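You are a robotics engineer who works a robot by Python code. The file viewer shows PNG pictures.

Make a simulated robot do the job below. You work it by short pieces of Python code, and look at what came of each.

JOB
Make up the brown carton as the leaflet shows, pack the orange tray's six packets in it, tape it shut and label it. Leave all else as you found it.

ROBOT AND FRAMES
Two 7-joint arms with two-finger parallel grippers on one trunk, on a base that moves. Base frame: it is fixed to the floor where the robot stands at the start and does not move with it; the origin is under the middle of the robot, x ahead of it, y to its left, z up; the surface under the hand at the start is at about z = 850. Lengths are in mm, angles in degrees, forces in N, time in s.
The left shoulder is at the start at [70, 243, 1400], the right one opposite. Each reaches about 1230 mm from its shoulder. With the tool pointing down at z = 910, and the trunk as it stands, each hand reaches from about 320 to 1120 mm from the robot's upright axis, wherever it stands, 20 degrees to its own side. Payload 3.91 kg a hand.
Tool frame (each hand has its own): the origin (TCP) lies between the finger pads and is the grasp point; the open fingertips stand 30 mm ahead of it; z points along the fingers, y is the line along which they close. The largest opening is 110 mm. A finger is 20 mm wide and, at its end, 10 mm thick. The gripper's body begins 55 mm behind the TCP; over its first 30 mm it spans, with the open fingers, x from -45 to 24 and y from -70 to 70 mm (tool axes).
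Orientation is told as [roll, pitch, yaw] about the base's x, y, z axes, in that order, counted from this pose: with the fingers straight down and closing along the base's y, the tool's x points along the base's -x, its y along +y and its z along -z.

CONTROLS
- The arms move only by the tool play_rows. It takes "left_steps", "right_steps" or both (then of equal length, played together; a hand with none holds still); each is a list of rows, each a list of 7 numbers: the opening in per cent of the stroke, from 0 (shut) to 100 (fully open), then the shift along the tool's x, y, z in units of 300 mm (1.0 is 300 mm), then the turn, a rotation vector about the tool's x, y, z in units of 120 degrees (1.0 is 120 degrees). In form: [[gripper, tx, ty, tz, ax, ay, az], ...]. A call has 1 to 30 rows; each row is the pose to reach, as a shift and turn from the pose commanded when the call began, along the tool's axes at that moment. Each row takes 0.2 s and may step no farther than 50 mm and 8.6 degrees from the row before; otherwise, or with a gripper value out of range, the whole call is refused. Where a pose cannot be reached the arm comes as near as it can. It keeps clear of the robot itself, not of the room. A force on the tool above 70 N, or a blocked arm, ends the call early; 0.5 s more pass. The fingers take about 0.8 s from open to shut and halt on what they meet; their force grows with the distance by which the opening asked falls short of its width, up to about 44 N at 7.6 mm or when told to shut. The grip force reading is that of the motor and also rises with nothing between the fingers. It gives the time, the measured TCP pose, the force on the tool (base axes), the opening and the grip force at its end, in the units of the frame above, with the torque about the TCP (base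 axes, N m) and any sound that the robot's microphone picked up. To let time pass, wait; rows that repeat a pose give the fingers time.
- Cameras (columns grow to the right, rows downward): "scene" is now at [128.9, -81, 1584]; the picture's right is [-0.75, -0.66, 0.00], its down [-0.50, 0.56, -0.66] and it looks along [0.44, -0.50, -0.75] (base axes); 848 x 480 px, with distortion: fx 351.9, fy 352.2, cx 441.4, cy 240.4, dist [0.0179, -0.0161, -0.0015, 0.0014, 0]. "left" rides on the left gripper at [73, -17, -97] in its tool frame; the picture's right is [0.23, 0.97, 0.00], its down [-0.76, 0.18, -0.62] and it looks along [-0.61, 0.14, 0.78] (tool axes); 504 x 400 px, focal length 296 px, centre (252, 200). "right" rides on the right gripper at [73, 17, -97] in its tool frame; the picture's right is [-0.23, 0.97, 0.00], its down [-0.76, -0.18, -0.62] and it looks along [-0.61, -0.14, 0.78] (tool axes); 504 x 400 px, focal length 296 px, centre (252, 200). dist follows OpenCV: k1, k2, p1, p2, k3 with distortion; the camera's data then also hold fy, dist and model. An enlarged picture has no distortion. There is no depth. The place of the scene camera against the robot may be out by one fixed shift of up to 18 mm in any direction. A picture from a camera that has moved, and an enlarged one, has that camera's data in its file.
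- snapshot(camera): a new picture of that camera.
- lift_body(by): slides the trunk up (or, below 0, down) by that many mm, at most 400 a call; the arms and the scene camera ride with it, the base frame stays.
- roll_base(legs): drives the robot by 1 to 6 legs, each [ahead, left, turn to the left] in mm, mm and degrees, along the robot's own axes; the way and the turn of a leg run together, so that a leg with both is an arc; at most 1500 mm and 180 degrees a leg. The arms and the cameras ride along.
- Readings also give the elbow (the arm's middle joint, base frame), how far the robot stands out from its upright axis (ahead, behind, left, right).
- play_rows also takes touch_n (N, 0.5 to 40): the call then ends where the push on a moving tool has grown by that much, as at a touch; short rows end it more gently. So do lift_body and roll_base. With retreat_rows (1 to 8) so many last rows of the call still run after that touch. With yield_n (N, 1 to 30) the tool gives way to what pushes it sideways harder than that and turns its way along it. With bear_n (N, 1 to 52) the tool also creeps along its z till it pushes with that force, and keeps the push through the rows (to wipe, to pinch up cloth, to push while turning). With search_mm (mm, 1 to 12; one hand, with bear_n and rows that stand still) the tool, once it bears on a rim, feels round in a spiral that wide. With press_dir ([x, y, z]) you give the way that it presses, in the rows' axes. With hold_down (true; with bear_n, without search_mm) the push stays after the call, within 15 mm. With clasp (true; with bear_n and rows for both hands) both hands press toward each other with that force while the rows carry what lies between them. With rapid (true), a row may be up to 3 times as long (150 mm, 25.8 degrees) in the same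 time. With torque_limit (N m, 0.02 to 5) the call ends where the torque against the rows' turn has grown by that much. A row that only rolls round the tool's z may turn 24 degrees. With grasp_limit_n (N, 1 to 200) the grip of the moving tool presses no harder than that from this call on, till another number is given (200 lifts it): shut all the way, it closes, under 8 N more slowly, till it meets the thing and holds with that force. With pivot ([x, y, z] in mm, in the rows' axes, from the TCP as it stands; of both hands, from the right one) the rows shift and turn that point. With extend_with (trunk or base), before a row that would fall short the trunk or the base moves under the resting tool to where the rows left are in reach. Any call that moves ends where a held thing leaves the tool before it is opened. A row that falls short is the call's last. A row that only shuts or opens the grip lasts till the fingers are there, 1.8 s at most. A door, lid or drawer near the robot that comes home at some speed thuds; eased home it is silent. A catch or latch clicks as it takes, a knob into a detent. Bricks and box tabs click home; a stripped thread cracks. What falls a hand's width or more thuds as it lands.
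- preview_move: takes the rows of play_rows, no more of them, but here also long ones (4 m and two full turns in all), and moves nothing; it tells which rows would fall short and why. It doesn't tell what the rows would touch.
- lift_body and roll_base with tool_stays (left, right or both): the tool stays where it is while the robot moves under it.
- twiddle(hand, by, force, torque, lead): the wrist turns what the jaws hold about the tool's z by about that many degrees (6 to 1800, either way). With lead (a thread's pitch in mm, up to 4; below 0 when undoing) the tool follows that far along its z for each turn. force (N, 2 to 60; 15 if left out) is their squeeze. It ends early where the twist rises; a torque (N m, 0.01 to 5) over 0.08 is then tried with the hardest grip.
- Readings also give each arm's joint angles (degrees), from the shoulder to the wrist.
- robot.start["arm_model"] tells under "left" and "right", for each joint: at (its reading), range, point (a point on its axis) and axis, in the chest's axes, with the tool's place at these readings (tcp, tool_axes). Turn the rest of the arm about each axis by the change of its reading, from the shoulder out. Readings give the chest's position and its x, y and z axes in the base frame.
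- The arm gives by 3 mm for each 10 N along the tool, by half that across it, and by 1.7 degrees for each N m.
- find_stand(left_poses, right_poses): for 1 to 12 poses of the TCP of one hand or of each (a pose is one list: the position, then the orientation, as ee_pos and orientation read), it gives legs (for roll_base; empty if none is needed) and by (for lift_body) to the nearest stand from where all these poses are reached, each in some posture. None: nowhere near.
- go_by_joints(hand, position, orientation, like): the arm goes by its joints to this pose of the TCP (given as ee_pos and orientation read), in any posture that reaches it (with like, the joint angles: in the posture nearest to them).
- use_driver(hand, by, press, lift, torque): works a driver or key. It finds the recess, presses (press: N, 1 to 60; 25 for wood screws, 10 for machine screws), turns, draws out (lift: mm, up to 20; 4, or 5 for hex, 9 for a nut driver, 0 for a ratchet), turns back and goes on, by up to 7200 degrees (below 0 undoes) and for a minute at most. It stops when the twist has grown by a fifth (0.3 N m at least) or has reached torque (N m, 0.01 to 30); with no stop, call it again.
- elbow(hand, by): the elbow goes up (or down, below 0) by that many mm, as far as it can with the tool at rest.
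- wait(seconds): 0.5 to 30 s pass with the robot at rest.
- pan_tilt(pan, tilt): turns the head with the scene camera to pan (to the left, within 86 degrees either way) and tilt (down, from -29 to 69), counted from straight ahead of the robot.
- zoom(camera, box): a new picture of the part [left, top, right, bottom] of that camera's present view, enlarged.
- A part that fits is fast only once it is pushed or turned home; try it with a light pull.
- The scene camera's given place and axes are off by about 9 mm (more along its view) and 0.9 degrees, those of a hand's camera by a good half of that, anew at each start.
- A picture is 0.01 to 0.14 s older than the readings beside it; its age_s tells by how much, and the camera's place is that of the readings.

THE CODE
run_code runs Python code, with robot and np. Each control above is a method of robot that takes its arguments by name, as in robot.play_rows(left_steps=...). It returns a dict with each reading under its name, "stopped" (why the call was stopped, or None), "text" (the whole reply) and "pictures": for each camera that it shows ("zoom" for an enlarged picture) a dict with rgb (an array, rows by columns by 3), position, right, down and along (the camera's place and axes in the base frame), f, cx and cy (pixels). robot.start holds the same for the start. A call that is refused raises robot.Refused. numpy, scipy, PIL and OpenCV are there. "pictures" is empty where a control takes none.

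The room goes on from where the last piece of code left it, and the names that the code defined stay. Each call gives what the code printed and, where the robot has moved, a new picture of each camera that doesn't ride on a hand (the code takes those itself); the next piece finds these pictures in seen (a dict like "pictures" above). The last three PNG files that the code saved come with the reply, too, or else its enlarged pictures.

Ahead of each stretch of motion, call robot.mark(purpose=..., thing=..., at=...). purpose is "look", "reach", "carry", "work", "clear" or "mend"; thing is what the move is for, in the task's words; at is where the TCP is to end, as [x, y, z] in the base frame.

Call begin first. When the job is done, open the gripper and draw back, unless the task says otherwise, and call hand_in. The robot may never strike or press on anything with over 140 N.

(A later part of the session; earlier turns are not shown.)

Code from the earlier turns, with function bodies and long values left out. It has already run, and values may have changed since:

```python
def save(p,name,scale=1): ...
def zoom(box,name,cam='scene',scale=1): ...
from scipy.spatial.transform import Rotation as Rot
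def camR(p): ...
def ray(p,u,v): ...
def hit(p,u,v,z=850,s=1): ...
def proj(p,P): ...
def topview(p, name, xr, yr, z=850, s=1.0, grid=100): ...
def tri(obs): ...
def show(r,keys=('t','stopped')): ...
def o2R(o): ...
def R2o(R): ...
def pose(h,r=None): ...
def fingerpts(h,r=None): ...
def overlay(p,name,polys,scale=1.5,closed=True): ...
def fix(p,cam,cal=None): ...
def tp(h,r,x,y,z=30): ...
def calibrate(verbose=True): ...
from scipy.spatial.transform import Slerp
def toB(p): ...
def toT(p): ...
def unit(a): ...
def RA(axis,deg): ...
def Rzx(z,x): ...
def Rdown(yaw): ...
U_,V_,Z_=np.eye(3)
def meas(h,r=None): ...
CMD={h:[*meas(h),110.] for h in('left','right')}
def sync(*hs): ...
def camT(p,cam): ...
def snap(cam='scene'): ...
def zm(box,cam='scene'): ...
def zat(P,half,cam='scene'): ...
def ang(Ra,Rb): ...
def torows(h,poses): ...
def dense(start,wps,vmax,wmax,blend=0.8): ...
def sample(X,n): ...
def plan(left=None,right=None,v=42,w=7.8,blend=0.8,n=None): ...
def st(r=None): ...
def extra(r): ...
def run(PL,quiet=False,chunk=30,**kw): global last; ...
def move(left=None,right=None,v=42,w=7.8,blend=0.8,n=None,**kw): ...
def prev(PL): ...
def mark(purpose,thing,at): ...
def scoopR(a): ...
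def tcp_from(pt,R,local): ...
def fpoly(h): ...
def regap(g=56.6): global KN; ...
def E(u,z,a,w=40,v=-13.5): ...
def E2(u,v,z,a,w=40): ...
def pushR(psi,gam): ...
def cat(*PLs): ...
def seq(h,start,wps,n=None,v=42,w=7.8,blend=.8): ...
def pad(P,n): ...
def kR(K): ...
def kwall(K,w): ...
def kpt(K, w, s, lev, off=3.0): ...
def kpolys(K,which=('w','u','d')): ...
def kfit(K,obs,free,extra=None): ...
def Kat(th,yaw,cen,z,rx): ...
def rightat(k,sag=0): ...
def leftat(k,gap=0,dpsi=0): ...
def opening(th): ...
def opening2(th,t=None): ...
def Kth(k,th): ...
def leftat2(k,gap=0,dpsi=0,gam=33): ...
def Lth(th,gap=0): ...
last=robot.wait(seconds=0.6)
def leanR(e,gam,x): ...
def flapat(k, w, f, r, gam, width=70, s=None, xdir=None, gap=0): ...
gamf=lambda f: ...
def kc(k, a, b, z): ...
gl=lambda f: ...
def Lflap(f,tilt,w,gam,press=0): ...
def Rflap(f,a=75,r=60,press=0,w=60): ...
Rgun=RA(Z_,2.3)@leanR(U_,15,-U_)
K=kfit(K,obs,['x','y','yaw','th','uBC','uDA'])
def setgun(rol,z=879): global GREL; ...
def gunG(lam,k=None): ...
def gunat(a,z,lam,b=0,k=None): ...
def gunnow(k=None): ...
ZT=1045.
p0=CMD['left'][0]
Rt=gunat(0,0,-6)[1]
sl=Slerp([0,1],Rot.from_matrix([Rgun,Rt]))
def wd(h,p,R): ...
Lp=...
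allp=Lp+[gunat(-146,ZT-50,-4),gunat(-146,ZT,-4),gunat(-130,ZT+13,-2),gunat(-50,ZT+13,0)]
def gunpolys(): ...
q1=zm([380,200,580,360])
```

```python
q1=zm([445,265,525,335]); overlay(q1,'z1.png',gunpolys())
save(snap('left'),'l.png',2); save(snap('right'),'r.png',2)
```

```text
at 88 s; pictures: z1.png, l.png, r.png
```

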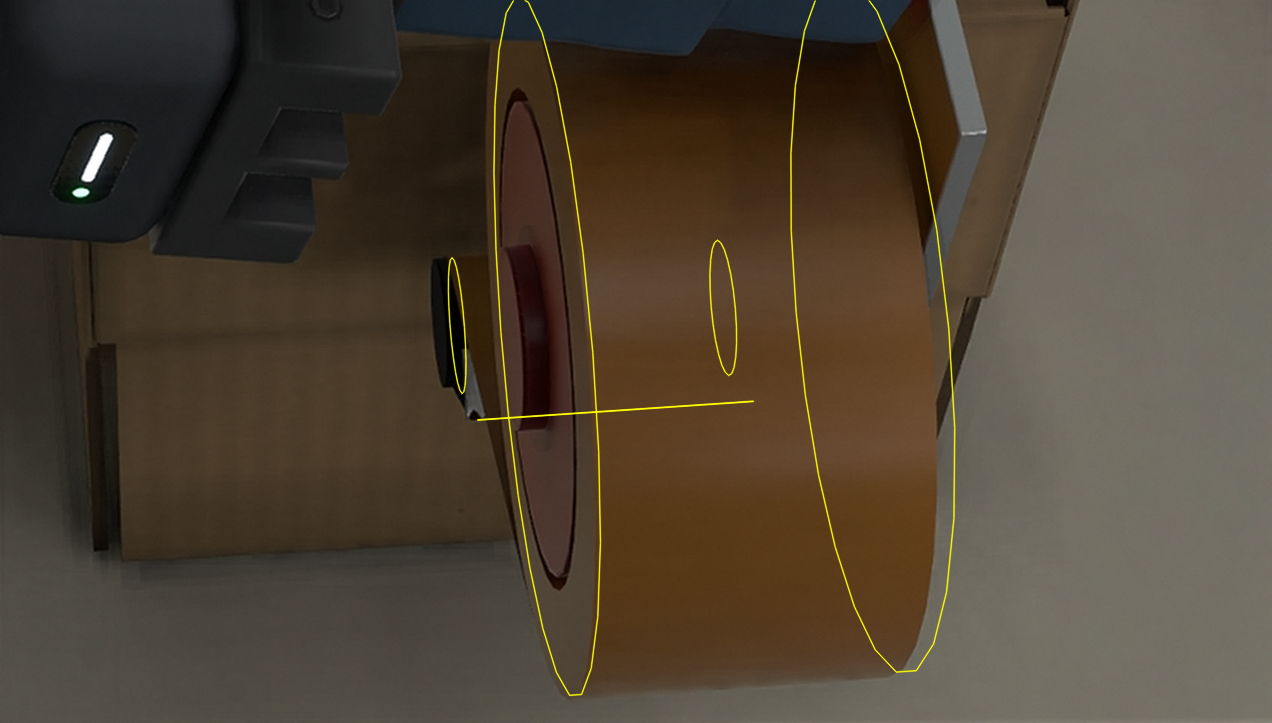

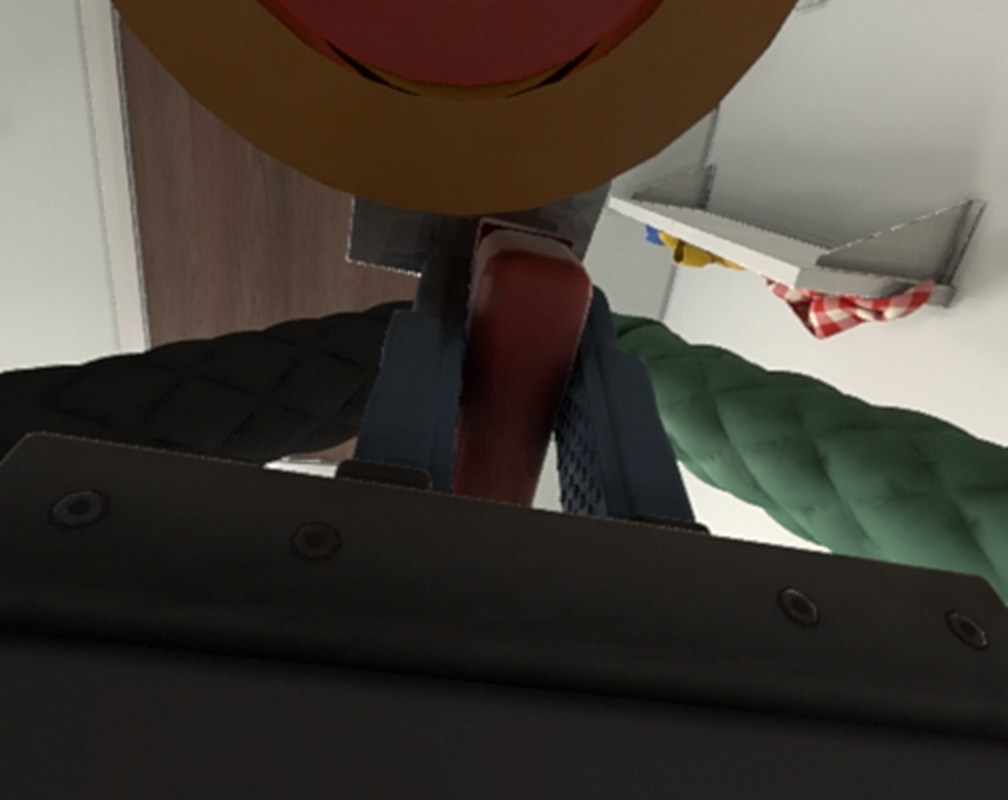

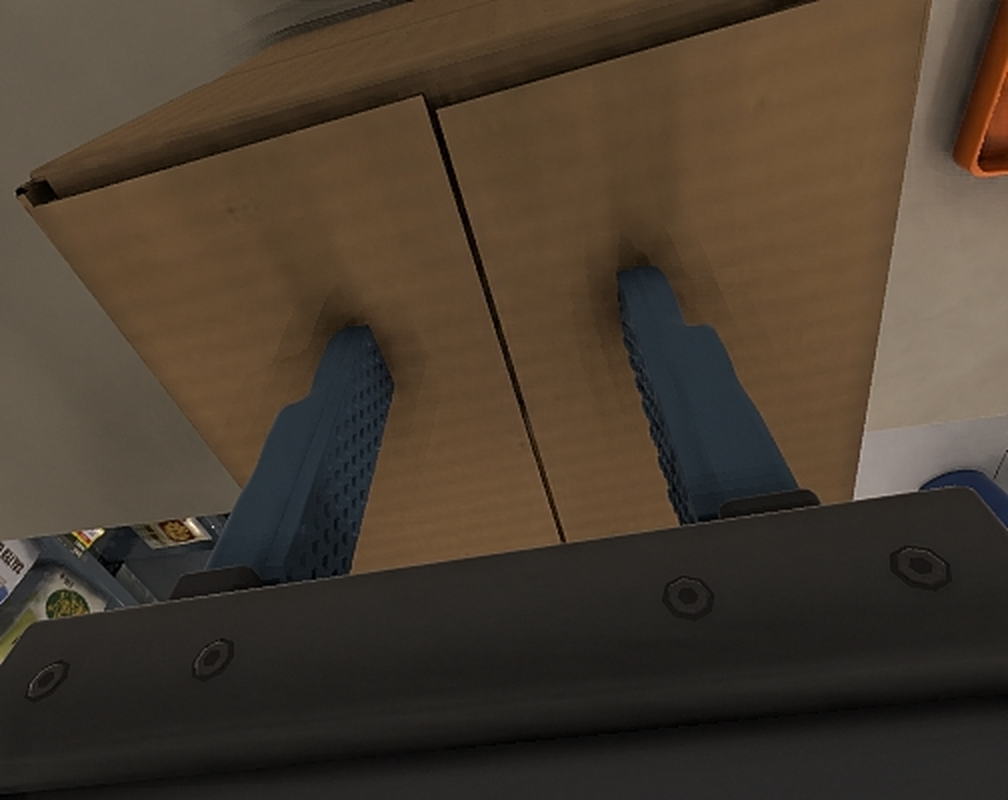

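```python
sync('left'); B0=-1.5
mark('work','tape gun',gunat(-140,ZT-50,-4,B0)[0])
Lp=[gunat(a,ZT-50,-3,B0) for a in(-160,-154,-150,-147,-144,-141,-138,-135)]
pr_=CMD['right'][0]; Rp=[(pr_+[0,0,-min(3,1.5*(i+1))],CMD['right'][1],CMD['right'][2]) for i in range(len(Lp))]
run({'left':Lp[:2],'right':Rp[:2]},quiet=True)
run({'left':Lp[2:]},touch_n=4.5); print(gunnow())
q1=zm([445,265,525,335]); save(q1,'z1.png',1.5)
```

```text
>> left joints allow a turn about the tool's z of: [320.0, -210.0] | right joints allow a turn about the tool's z of: [290.0, -50.0]
  >> left joints allow a turn about the tool's z of: [330.0, -200.0] | heard: rip | stopped in row 6 (left hand): the force on the tool changed by as much as was asked; the commanded pose now lies on the row's line, as far along as the tool got
t 90.9 stopped: stopped in row 6 (left hand): the force on the tool changed by as much as was asked; the commanded pose now lies on the row's line, as far along as the tool got
  L [ 508.9  -61.7 1183.8] z [0.08, -0.96, -0.27] x [0.01, 0.27, -0.96] F [-1.3  0.5 -4. ] M [0.03, 0.15, -0.08] w 22.0 gf 43.4 q [ 54  46 -74 136  66 -25  -4] err 0.0 0.0
  R [ 766.7  -49.7 1076.1] z [0.0, 0.0, -1.0] x [1.0, 0.06, 0.0] F [0.4 0.6 6.1] M [0.0, -0.04, -0.02] w 60.1 gf 0.5 q [  81   33  -92  101   81  -84 -114] err 12.5 0.1
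{'a': np.float64(-145.0), 'b': np.float64(0.8), 'z': np.float64(994.2), 'lam': np.float64(-2.0), 'roll': np.float64(0.1), 'yawerr': np.float64(-0.1)}
at 91 s; pictures: scene, z1.png
```

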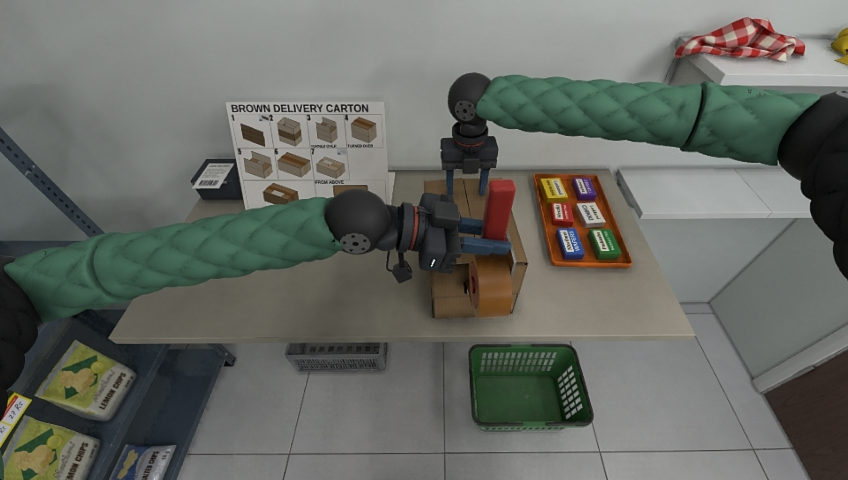

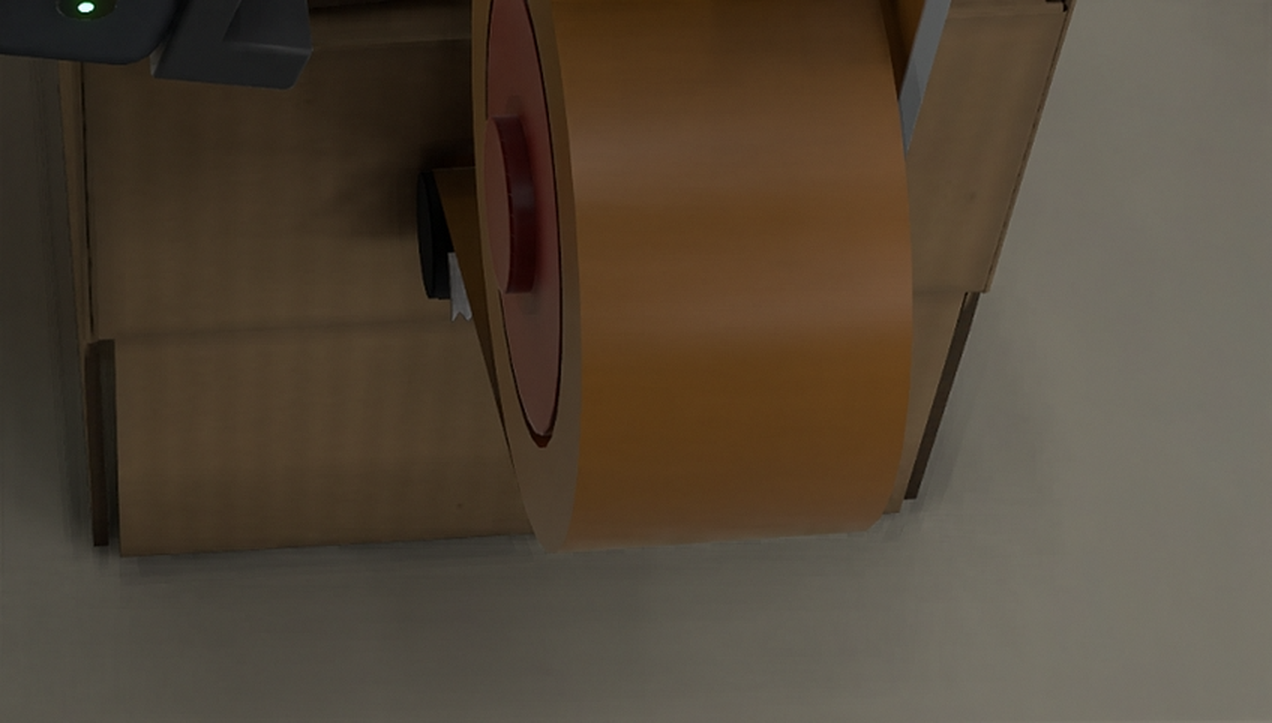

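```python
sync('right'); pr_=CMD['right'][0]
Lp=[gunat(a,z,-3,0) for a,z in((-143,994),(-141,994),(-141,1000),(-141,1008),(-141,1016),(-141,1024))]
Rp=[(pr_+[-.5,0,-min(6,3*(i+1))],CMD['right'][1],60) for i in range(len(Lp))]
run({'left':Lp,'right':Rp}); print(gunnow())
q1=zm([425,250,545,335]); save(q1,'z1.png',1.5)
```

```text
>> left joints allow a turn about the tool's z of: [330.0, -200.0] | right joints allow a turn about the tool's z of: [290.0, -50.0] | heard: rip
t 92.5 stopped: None
  L [ 508.2  -62.6 1212.1] z [0.08, -0.96, -0.27] x [0.02, 0.27, -0.96] F [-3.1 -0.4 -4.6] M [0.04, 0.71, -0.06] w 22.0 gf 44.0 q [ 56  46 -73 137  67 -27  -2] err 1.7 0.6
  R [ 766.7  -49.8 1072.6] z [0.01, 0.0, -1.0] x [1.0, 0.06, 0.01] F [ 4.2  0.4 12.9] M [-0.01, -0.04, -0.02] w 60.0 gf 0.1 q [  81   33  -92  101   80  -84 -114] err 2.6 0.2
{'a': np.float64(-144.6), 'b': np.float64(-0.3), 'z': np.float64(1022.7), 'lam': np.float64(-2.4), 'roll': np.float64(0.0), 'yawerr': np.float64(-0.0)}
at 92 s; pictures: scene, z1.png
```

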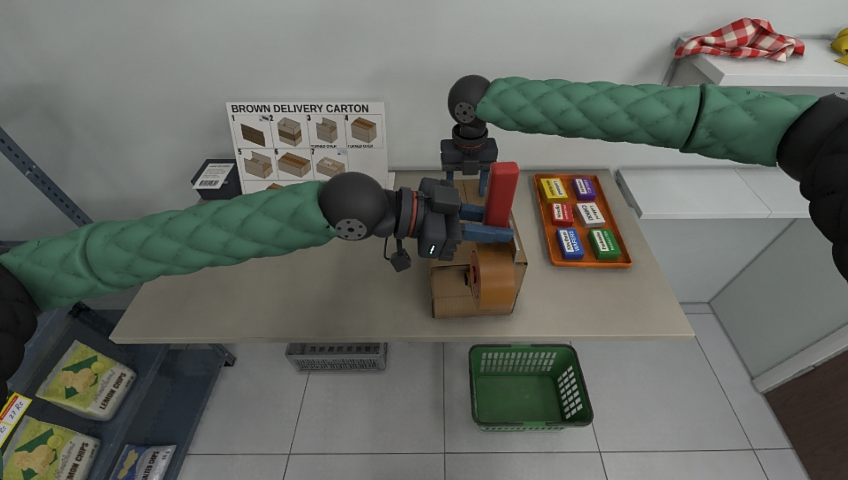

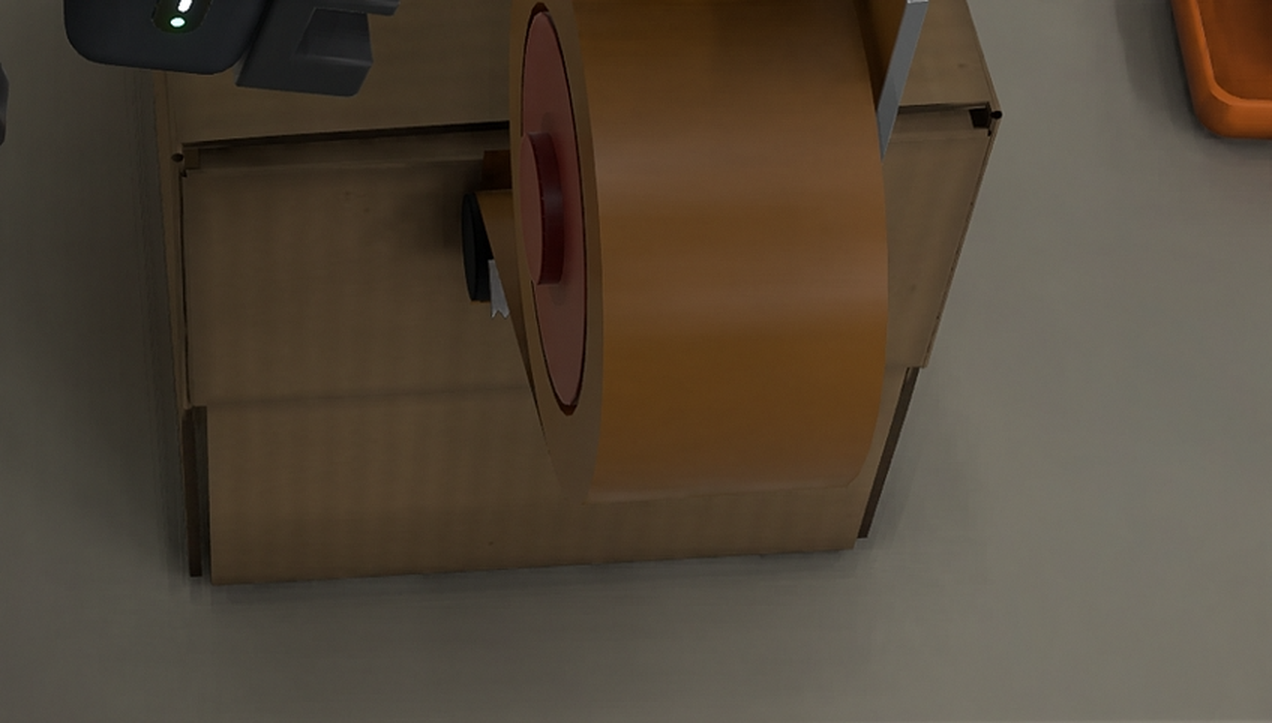

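```python
Lp=[gunat(a,z,l,0) for a,z,l in((-141,1032,-3),(-140.5,1040,-3),(-138.5,1046,-3),(-135,1051,-3),(-130,1054,-3),(-123,1054,-3),(-113,1053.5,-3),(-100,1053.5,-3),(-85,1053.5,-3),(-70,1053.5,-3),(-58,1053.5,-3))]
mark('work','tape gun',Lp[-1][0])
run({'left':Lp}); print(gunnow())
q1=zm([410,200,560,330]); save(q1,'z1.png',1.5); save(snap('right'),'r.png',2)
```

```text
>> left joints allow a turn about the tool's z of: [150.0, -190.0] | heard: rip
t 95.1 stopped: None
  L [ 591.5  -57.1 1245.1] z [0.09, -0.96, -0.26] x [0.04, 0.27, -0.96] F [-0.5 -0.7 -4.5] M [0.05, -0.04, -0.03] w 22.0 gf 43.3 q [ 63  45 -73 129  85 -25 -16] err 3.1 0.7
  R [ 766.7  -49.7 1072.6] z [0.01, 0.0, -1.0] x [1.0, 0.06, 0.01] F [ 3.2 -0.6 13.1] M [0.0, -0.02, -0.02] w 60.0 gf 0.0 q [  81   33  -92  101   80  -84 -114] err 2.5 0.2
{'a': np.float64(-56.7), 'b': np.float64(-1.2), 'z': np.float64(1056.7), 'lam': np.float64(-3.7), 'roll': np.float64(-0.0), 'yawerr': np.float64(-0.1)}
at 95 s; pictures: scene, z1.png, r.png
```

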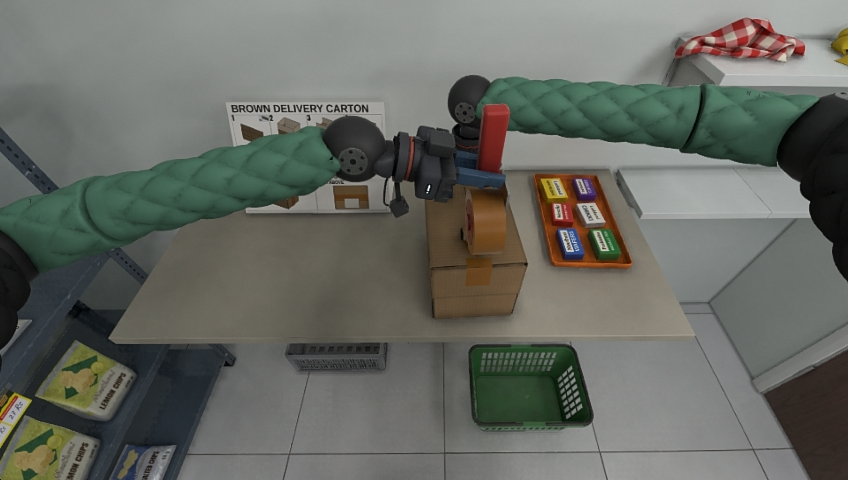

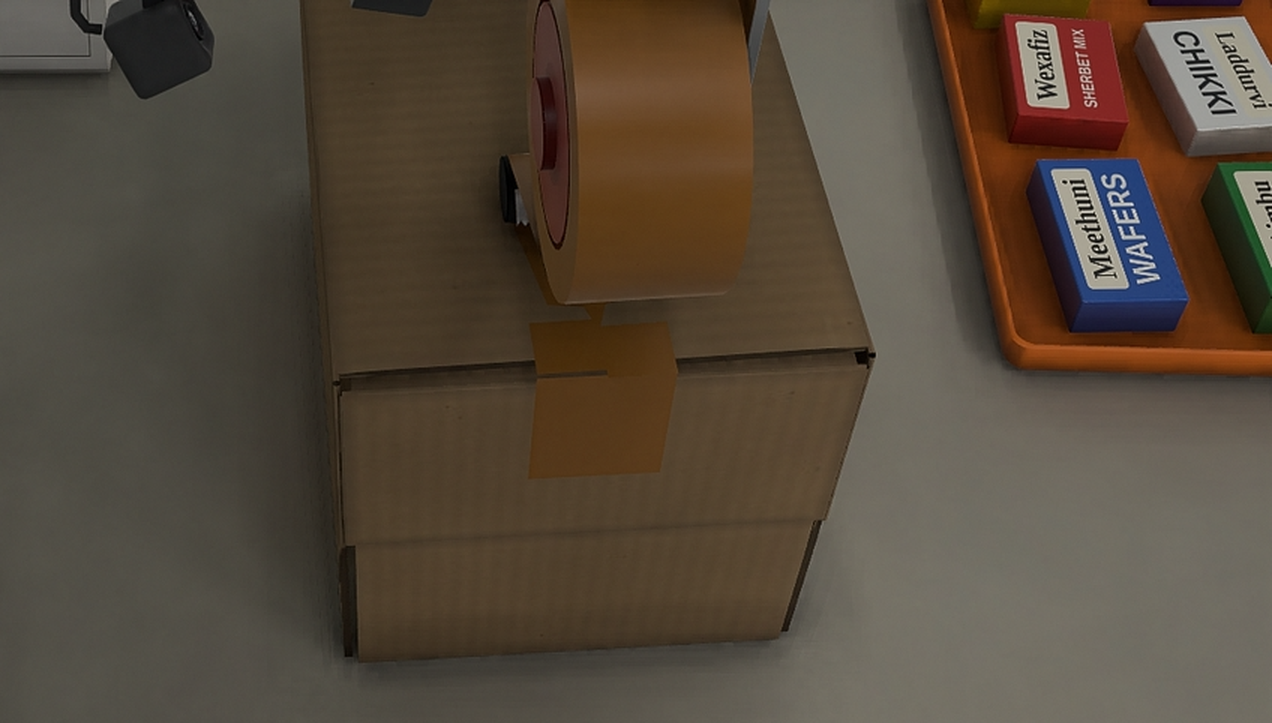

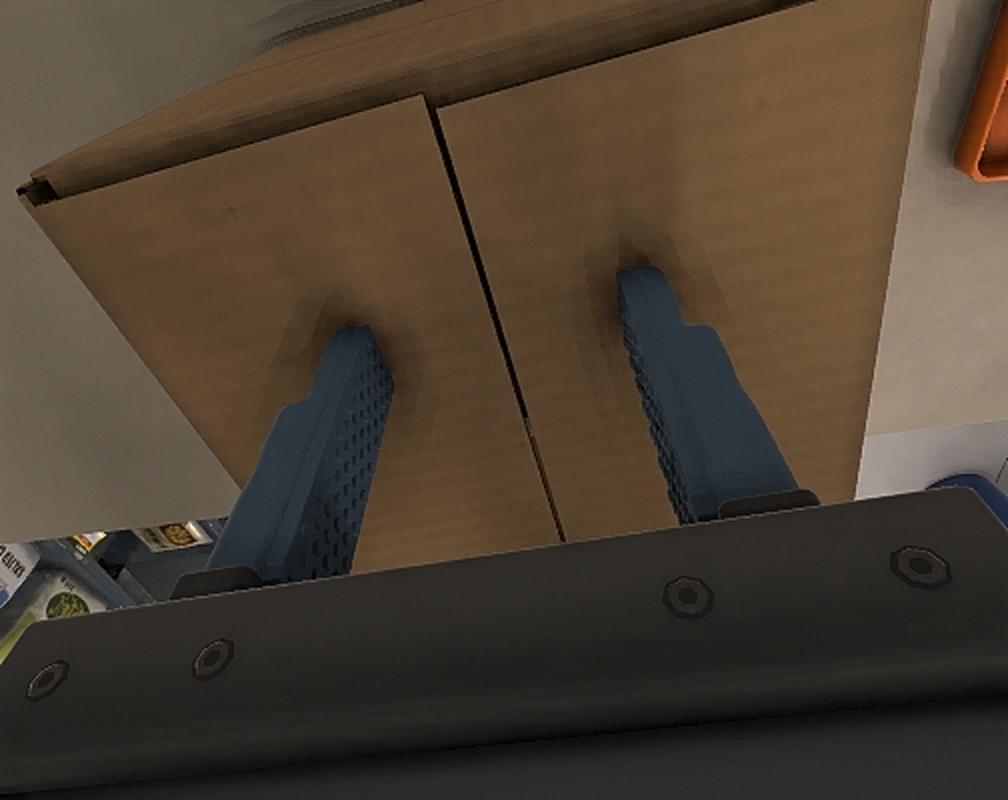

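```python
run({'left':[gunat(-58,z,-3,0) for z in(1051,1049,1048,1048)]}); print(gunnow())
q1=zm([440,205,530,290]); save(q1,'z1.png',1.5)
```

```text
>> left joints allow a turn about the tool's z of: [150.0, -190.0] | heard: snap, rip
t 95.9 stopped: None
  L [ 590.4  -56.4 1241.8] z [0.09, -0.96, -0.26] x [0.06, 0.27, -0.96] F [-2.9 -0.1 10.6] M [0.01, -0.45, -0.01] w 22.0 gf 43.6 q [ 63  45 -73 129  85 -25 -17] err 5.3 1.5
  R [ 766.6  -49.7 1072.5] z [0.01, -0.0, -1.0] x [1.0, 0.06, 0.01] F [ 5.  -0.7 11.6] M [0.0, -0.02, 0.01] w 60.0 gf 0.0 q [  81   33  -92  101   80  -84 -114] err 2.4 0.4
{'a': np.float64(-55.2), 'b': np.float64(-1.3), 'z': np.float64(1054.1), 'lam': np.float64(-4.5), 'roll': np.float64(-0.2), 'yawerr': np.float64(0.1)}
at 96 s; pictures: scene, z1.png
```

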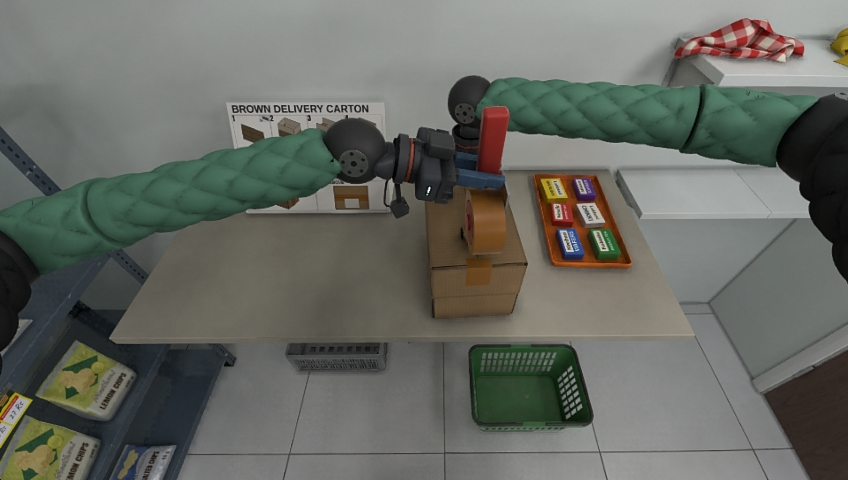

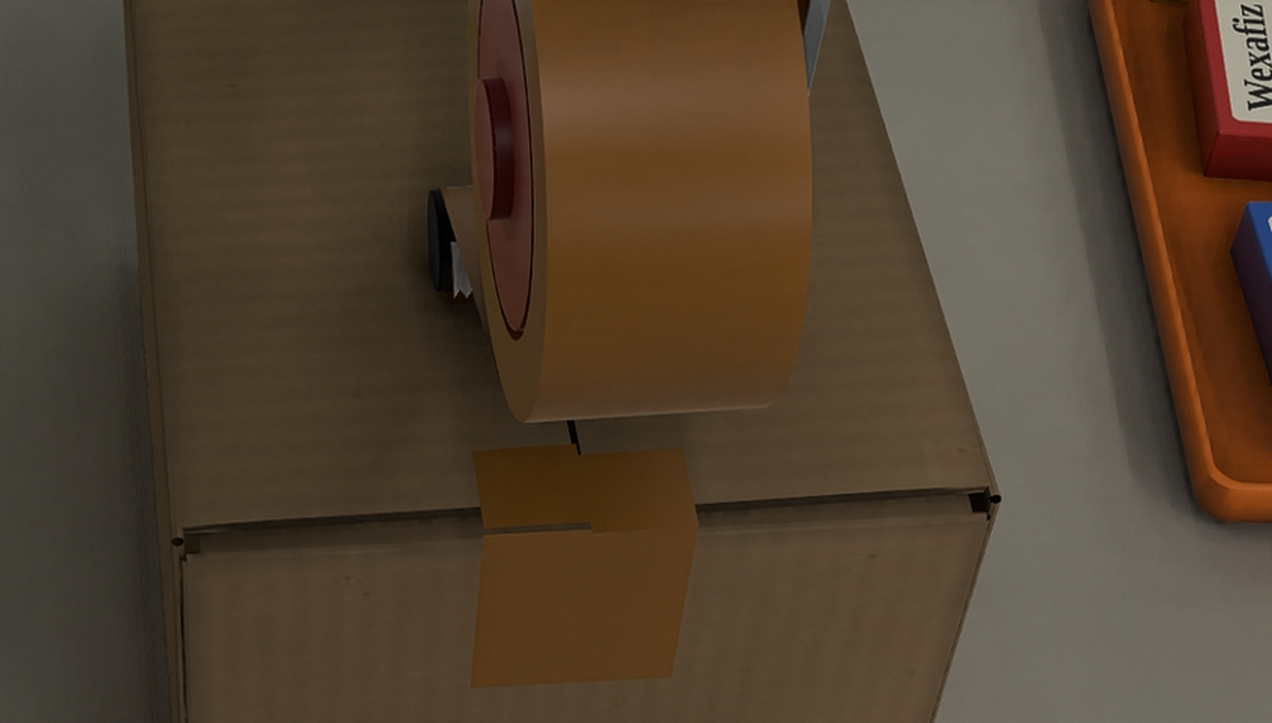

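```python
dd=RA(Z_,K['yaw'])@U_; nn=np.cross(Z_,dd)
Rside=leanR(-nn,35,dd)
def rside(a,b,z): return (tcp_from(kc(K,a,b,z),Rside,[0,9.5,29.5]),Rside,0)
p_=CMD['right'][0]
mark('reach','brown carton',rside(105,-64,1043)[0])
PL=plan(right=[(p_+[0,0,22],),rside(105,-64,1072),rside(105,-64,1052)],v=30,blend=.5); prev(PL)
run(PL,quiet=True); print(meas('right')[0]-CMD['right'][0])
sync('right')
move(right=[rside(105,-64,1041)],v=4,blend=0); print(gunnow())
save(snap('right'),'r.png',2)
```

```text
7 rows; every row is in reach
  >> right joints allow a turn about the tool's z of: [350.0, -30.0]
[-1.6  0.4 -2.8]
  >> right joints allow a turn about the tool's z of: [350.0, -30.0]
t 98.6 stopped: None
  L [ 591.6  -58.1 1241.1] z [0.1, -0.96, -0.26] x [0.06, 0.27, -0.96] F [-0.8  0.1  8.1] M [0.1, -0.53, 0.02] w 21.9 gf 43.9 q [ 63  45 -73 129  85 -25 -17] err 4.8 1.8
  R [ 801.6 -122.6 1073.9] z [-0.05, 0.57, -0.82] x [1.0, 0.08, 0.0] F [ 0.2 -0.2  4.9] M [0.04, -0.02, -0.01] w 0.0 gf 31.7 q [  68   45  -78   97  101  -64 -140] err 3.8 0.2
{'a': np.float64(-53.2), 'b': np.float64(-2.5), 'z': np.float64(1053.6), 'lam': np.float64(-4.8), 'roll': np.float64(-0.1), 'yawerr': np.float64(-0.1)}
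at 99 s; pictures: scene, r.png
```

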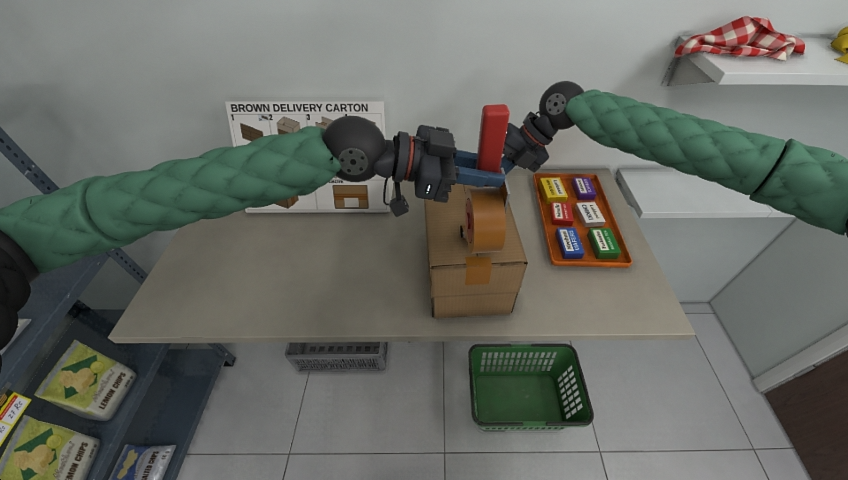

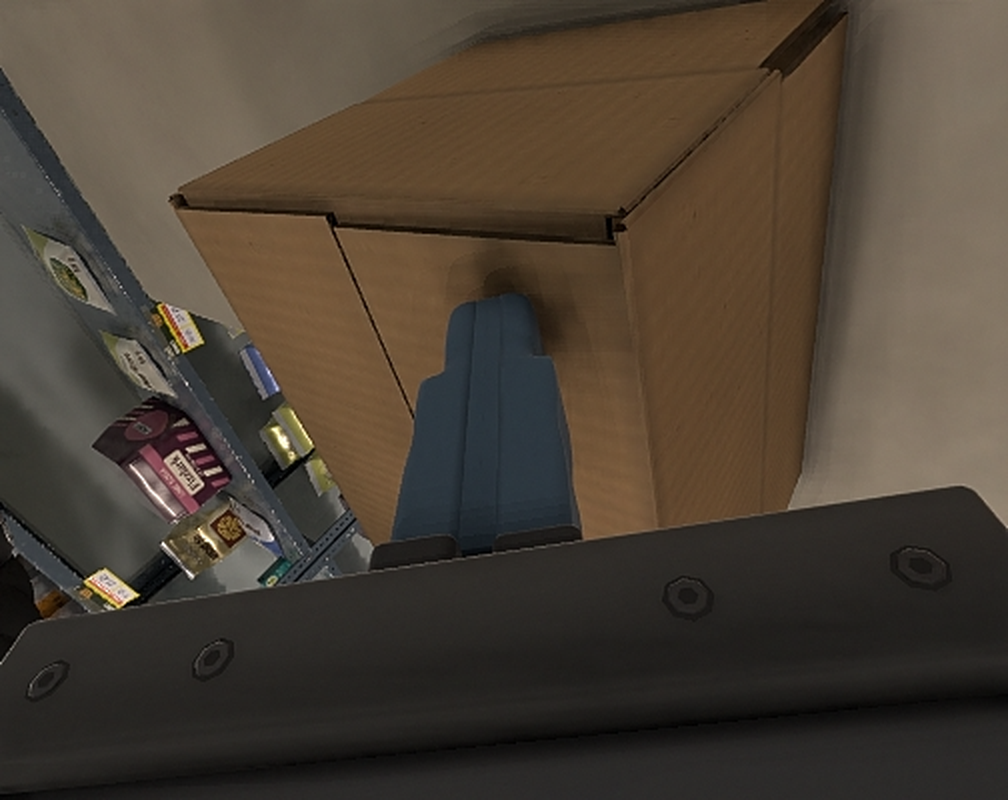

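```python
move(right=[(CMD['right'][0]+[0,0,-2.5],)],n=1,quiet=True)
Lp=[gunat(a,1048,-3,1) for a in np.linspace(-58,106,12)[1:]]
prev({'left':Lp+[gunat(130,1053,15),gunat(146,1035,50),gunat(146,969,52)]})
mark('work','tape gun',Lp[-1][0])
run({'left':Lp},bear_n=7,press_dir=(CMD['left'][1].T@-Z_).tolist()); print(gunnow())
q1=zm([410,170,560,300]); save(q1,'z1.png',1.5); save(snap('right'),'r.png',2)
```

```text
>> right joints allow a turn about the tool's z of: [350.0, -30.0]
14 rows; every row is in reach
  >> left joints allow a turn about the tool's z of: [130.0, -250.0] | heard: rip, rip
t 101.8 stopped: None
  L [ 754.3  -43.6 1242.5] z [0.09, -0.96, -0.26] x [0.05, 0.27, -0.96] F [ 0.1 -0.1  2.6] M [0.04, -0.21, -0.02] w 21.9 gf 43.9 q [ 60  38 -63 108 108 -36 -44] err 6.0 1.0
  R [ 804.1 -123.2 1072.4] z [-0.05, 0.58, -0.82] x [1.0, 0.08, -0.0] F [ 0.4 -0.1  8.8] M [0.1, 0.05, 0.01] w 0.0 gf 31.8 q [  69   45  -78   97  101  -64 -140] err 5.2 0.3
{'a': np.float64(107.6), 'b': np.float64(-0.2), 'z': np.float64(1054.4), 'lam': np.float64(-4.0), 'roll': np.float64(-0.0), 'yawerr': np.float64(0.0)}
at 102 s; pictures: scene, z1.png, r.png
```

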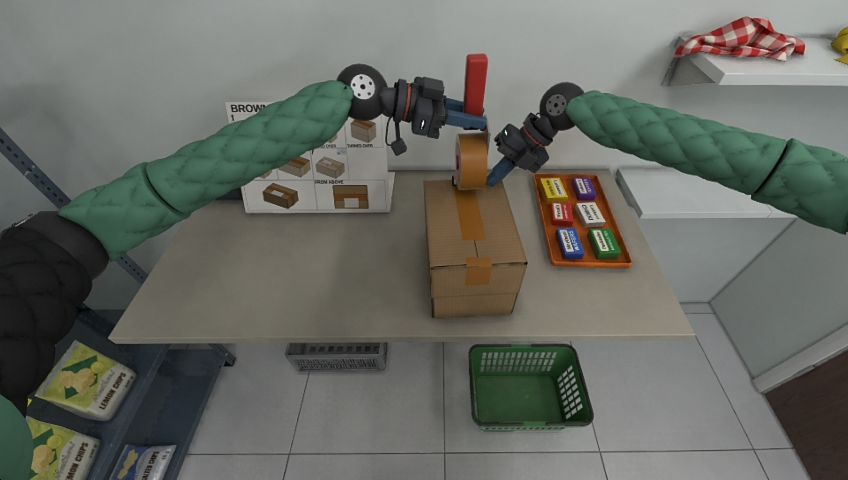

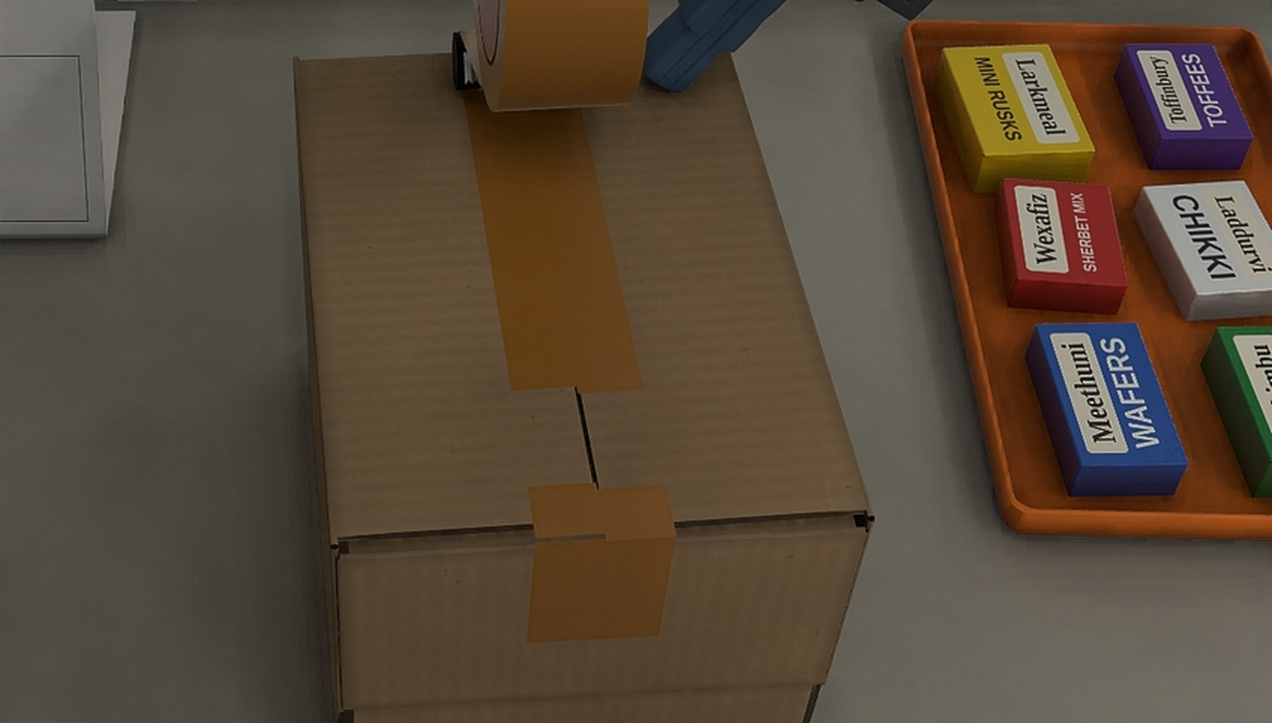

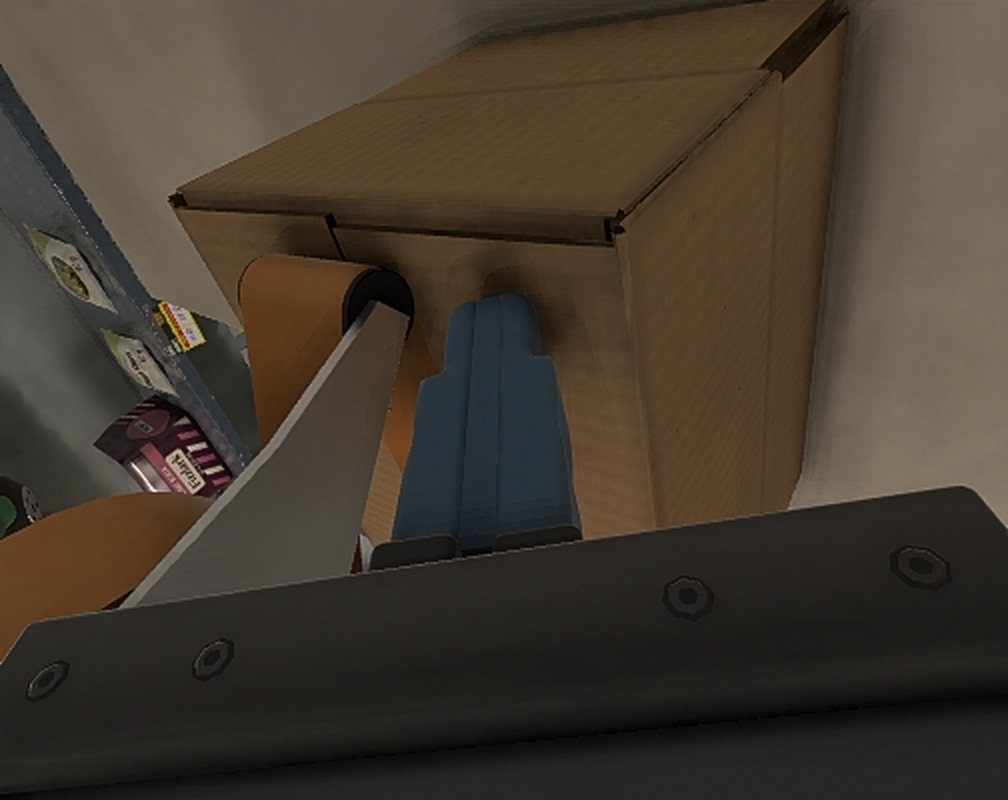

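```python
sync('left')
Lp=[gunat(a,z,l,0) for a,z,l in((113,1054,2),(119,1054,9),(125,1054,16),(130,1053.5,23),(134.5,1052,30),(138,1049,37),(140,1045,44),(140.5,1039,49),(140.5,1032,51))]
mark('work','tape gun',Lp[-1][0])
run({'left':Lp}); print(gunnow())
save(snap('right'),'r.png',2)
```

```text
>> left joints allow a turn about the tool's z of: [150.0, -210.0] | heard: rip, rip
t 104.1 stopped: None
  L [ 960.1  -27.5 1172.1] z [-0.12, -0.98, -0.17] x [-0.76, 0.21, -0.62] F [ 3.8 -0.3 -3.5] M [0.05, -0.77, 0.04] w 22.0 gf 43.7 q [ 64  22 -62  63 137 -64 -30] err 5.2 1.2
  R [ 802.3 -123.3 1071.1] z [-0.05, 0.58, -0.82] x [1.0, 0.08, -0.0] F [-3.5 -0.2  9.6] M [0.07, 0.06, 0.13] w 0.0 gf 32.0 q [  69   45  -78   97  101  -64 -140] err 3.9 0.4
{'a': np.float64(143.4), 'b': np.float64(-0.2), 'z': np.float64(1024.3), 'lam': np.float64(49.9), 'roll': np.float64(0.1), 'yawerr': np.float64(-0.3)}
at 104 s; pictures: scene, r.png
```

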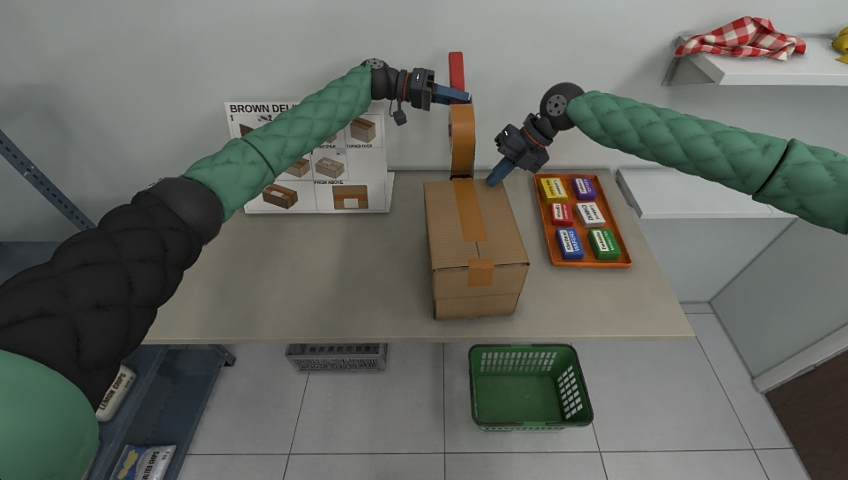

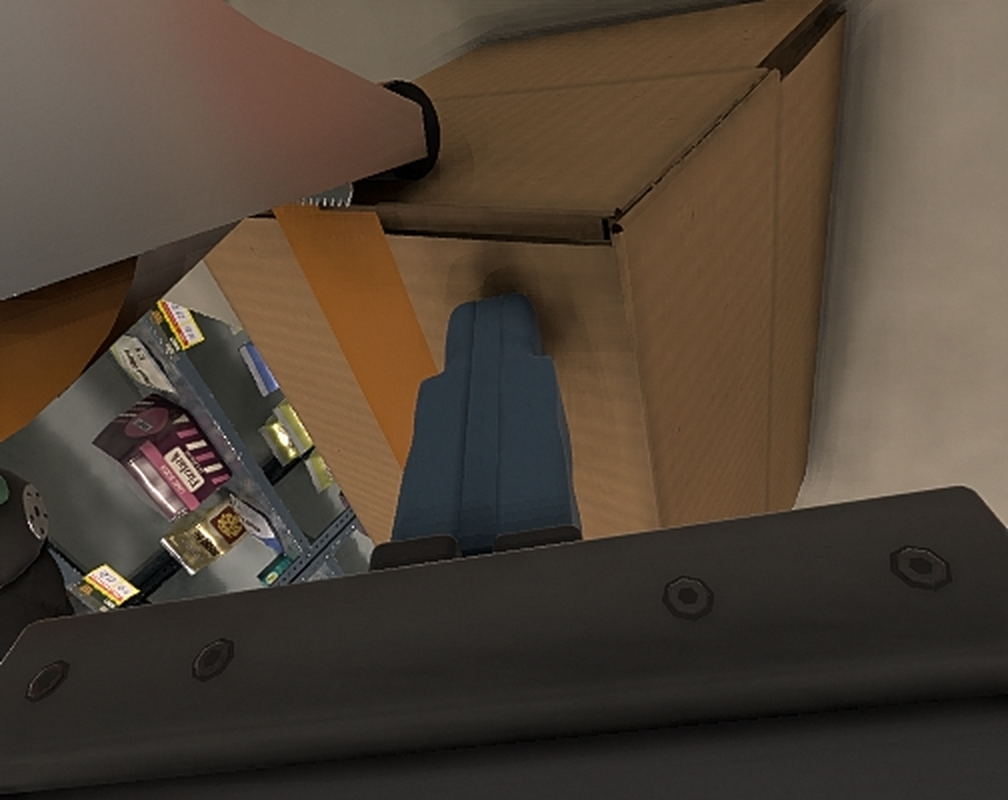

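```python
Lp=[gunat(140.5,z,51,0) for z in(1022,1012,1002,994,987)]
run({'left':Lp}); print(gunnow())
save(zm([120,0,300,143],'right'),'r.png',2)
```

```text
>> left joints allow a turn about the tool's z of: [140.0, -210.0]
t 105.4 stopped: None
  L [ 961.5  -28.5 1131. ] z [-0.13, -0.98, -0.17] x [-0.76, 0.21, -0.62] F [ 2.8  0.4 -4.4] M [0.07, -0.69, 0.03] w 21.9 gf 43.6 q [ 62  20 -61  61 136 -65 -32] err 2.0 1.1
  R [ 802.3 -123.3 1071.1] z [-0.05, 0.58, -0.82] x [1.0, 0.08, -0.0] F [-2.9 -0.6 10.5] M [0.1, 0.11, 0.05] w 0.0 gf 31.7 q [  69   45  -78   97  101  -64 -140] err 3.9 0.4
{'a': np.float64(144.7), 'b': np.float64(-1.0), 'z': np.float64(983.2), 'lam': np.float64(49.9), 'roll': np.float64(0.1), 'yawerr': np.float64(-0.1)}
at 105 s; pictures: scene, r.png
```

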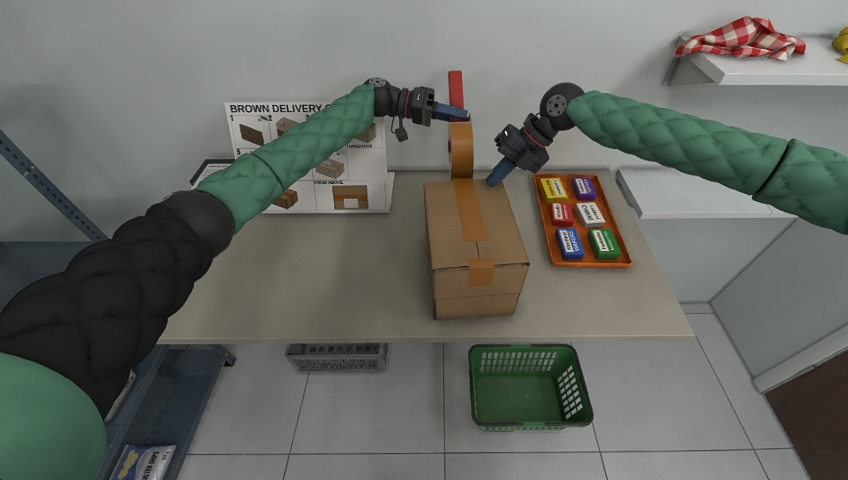

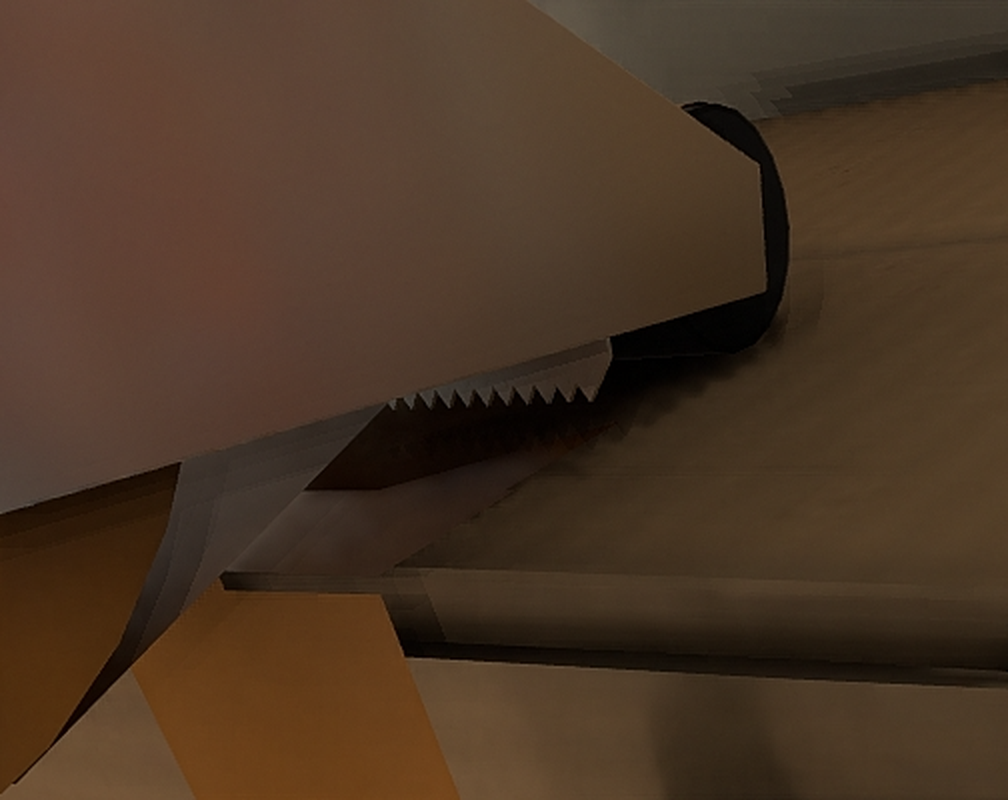

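```python
def bright(p,name,scale=2,g=.5):
    a=np.asarray(p['rgb']).astype(float)/255; q=dict(p); q['rgb']=np.clip(a**g*255*1.1,0,255); save(q,name,scale); return q
qz=zm([150,40,270,125],'right'); qb=bright(qz,'r.png')
overlay(qb,'r2.png',[np.array([kc(K,132,-24,z),kc(K,132,24,z)]) for z in(1040,1020,1000,980)],2)
```

```text
at 105 s; pictures: r.png, r2.png
```

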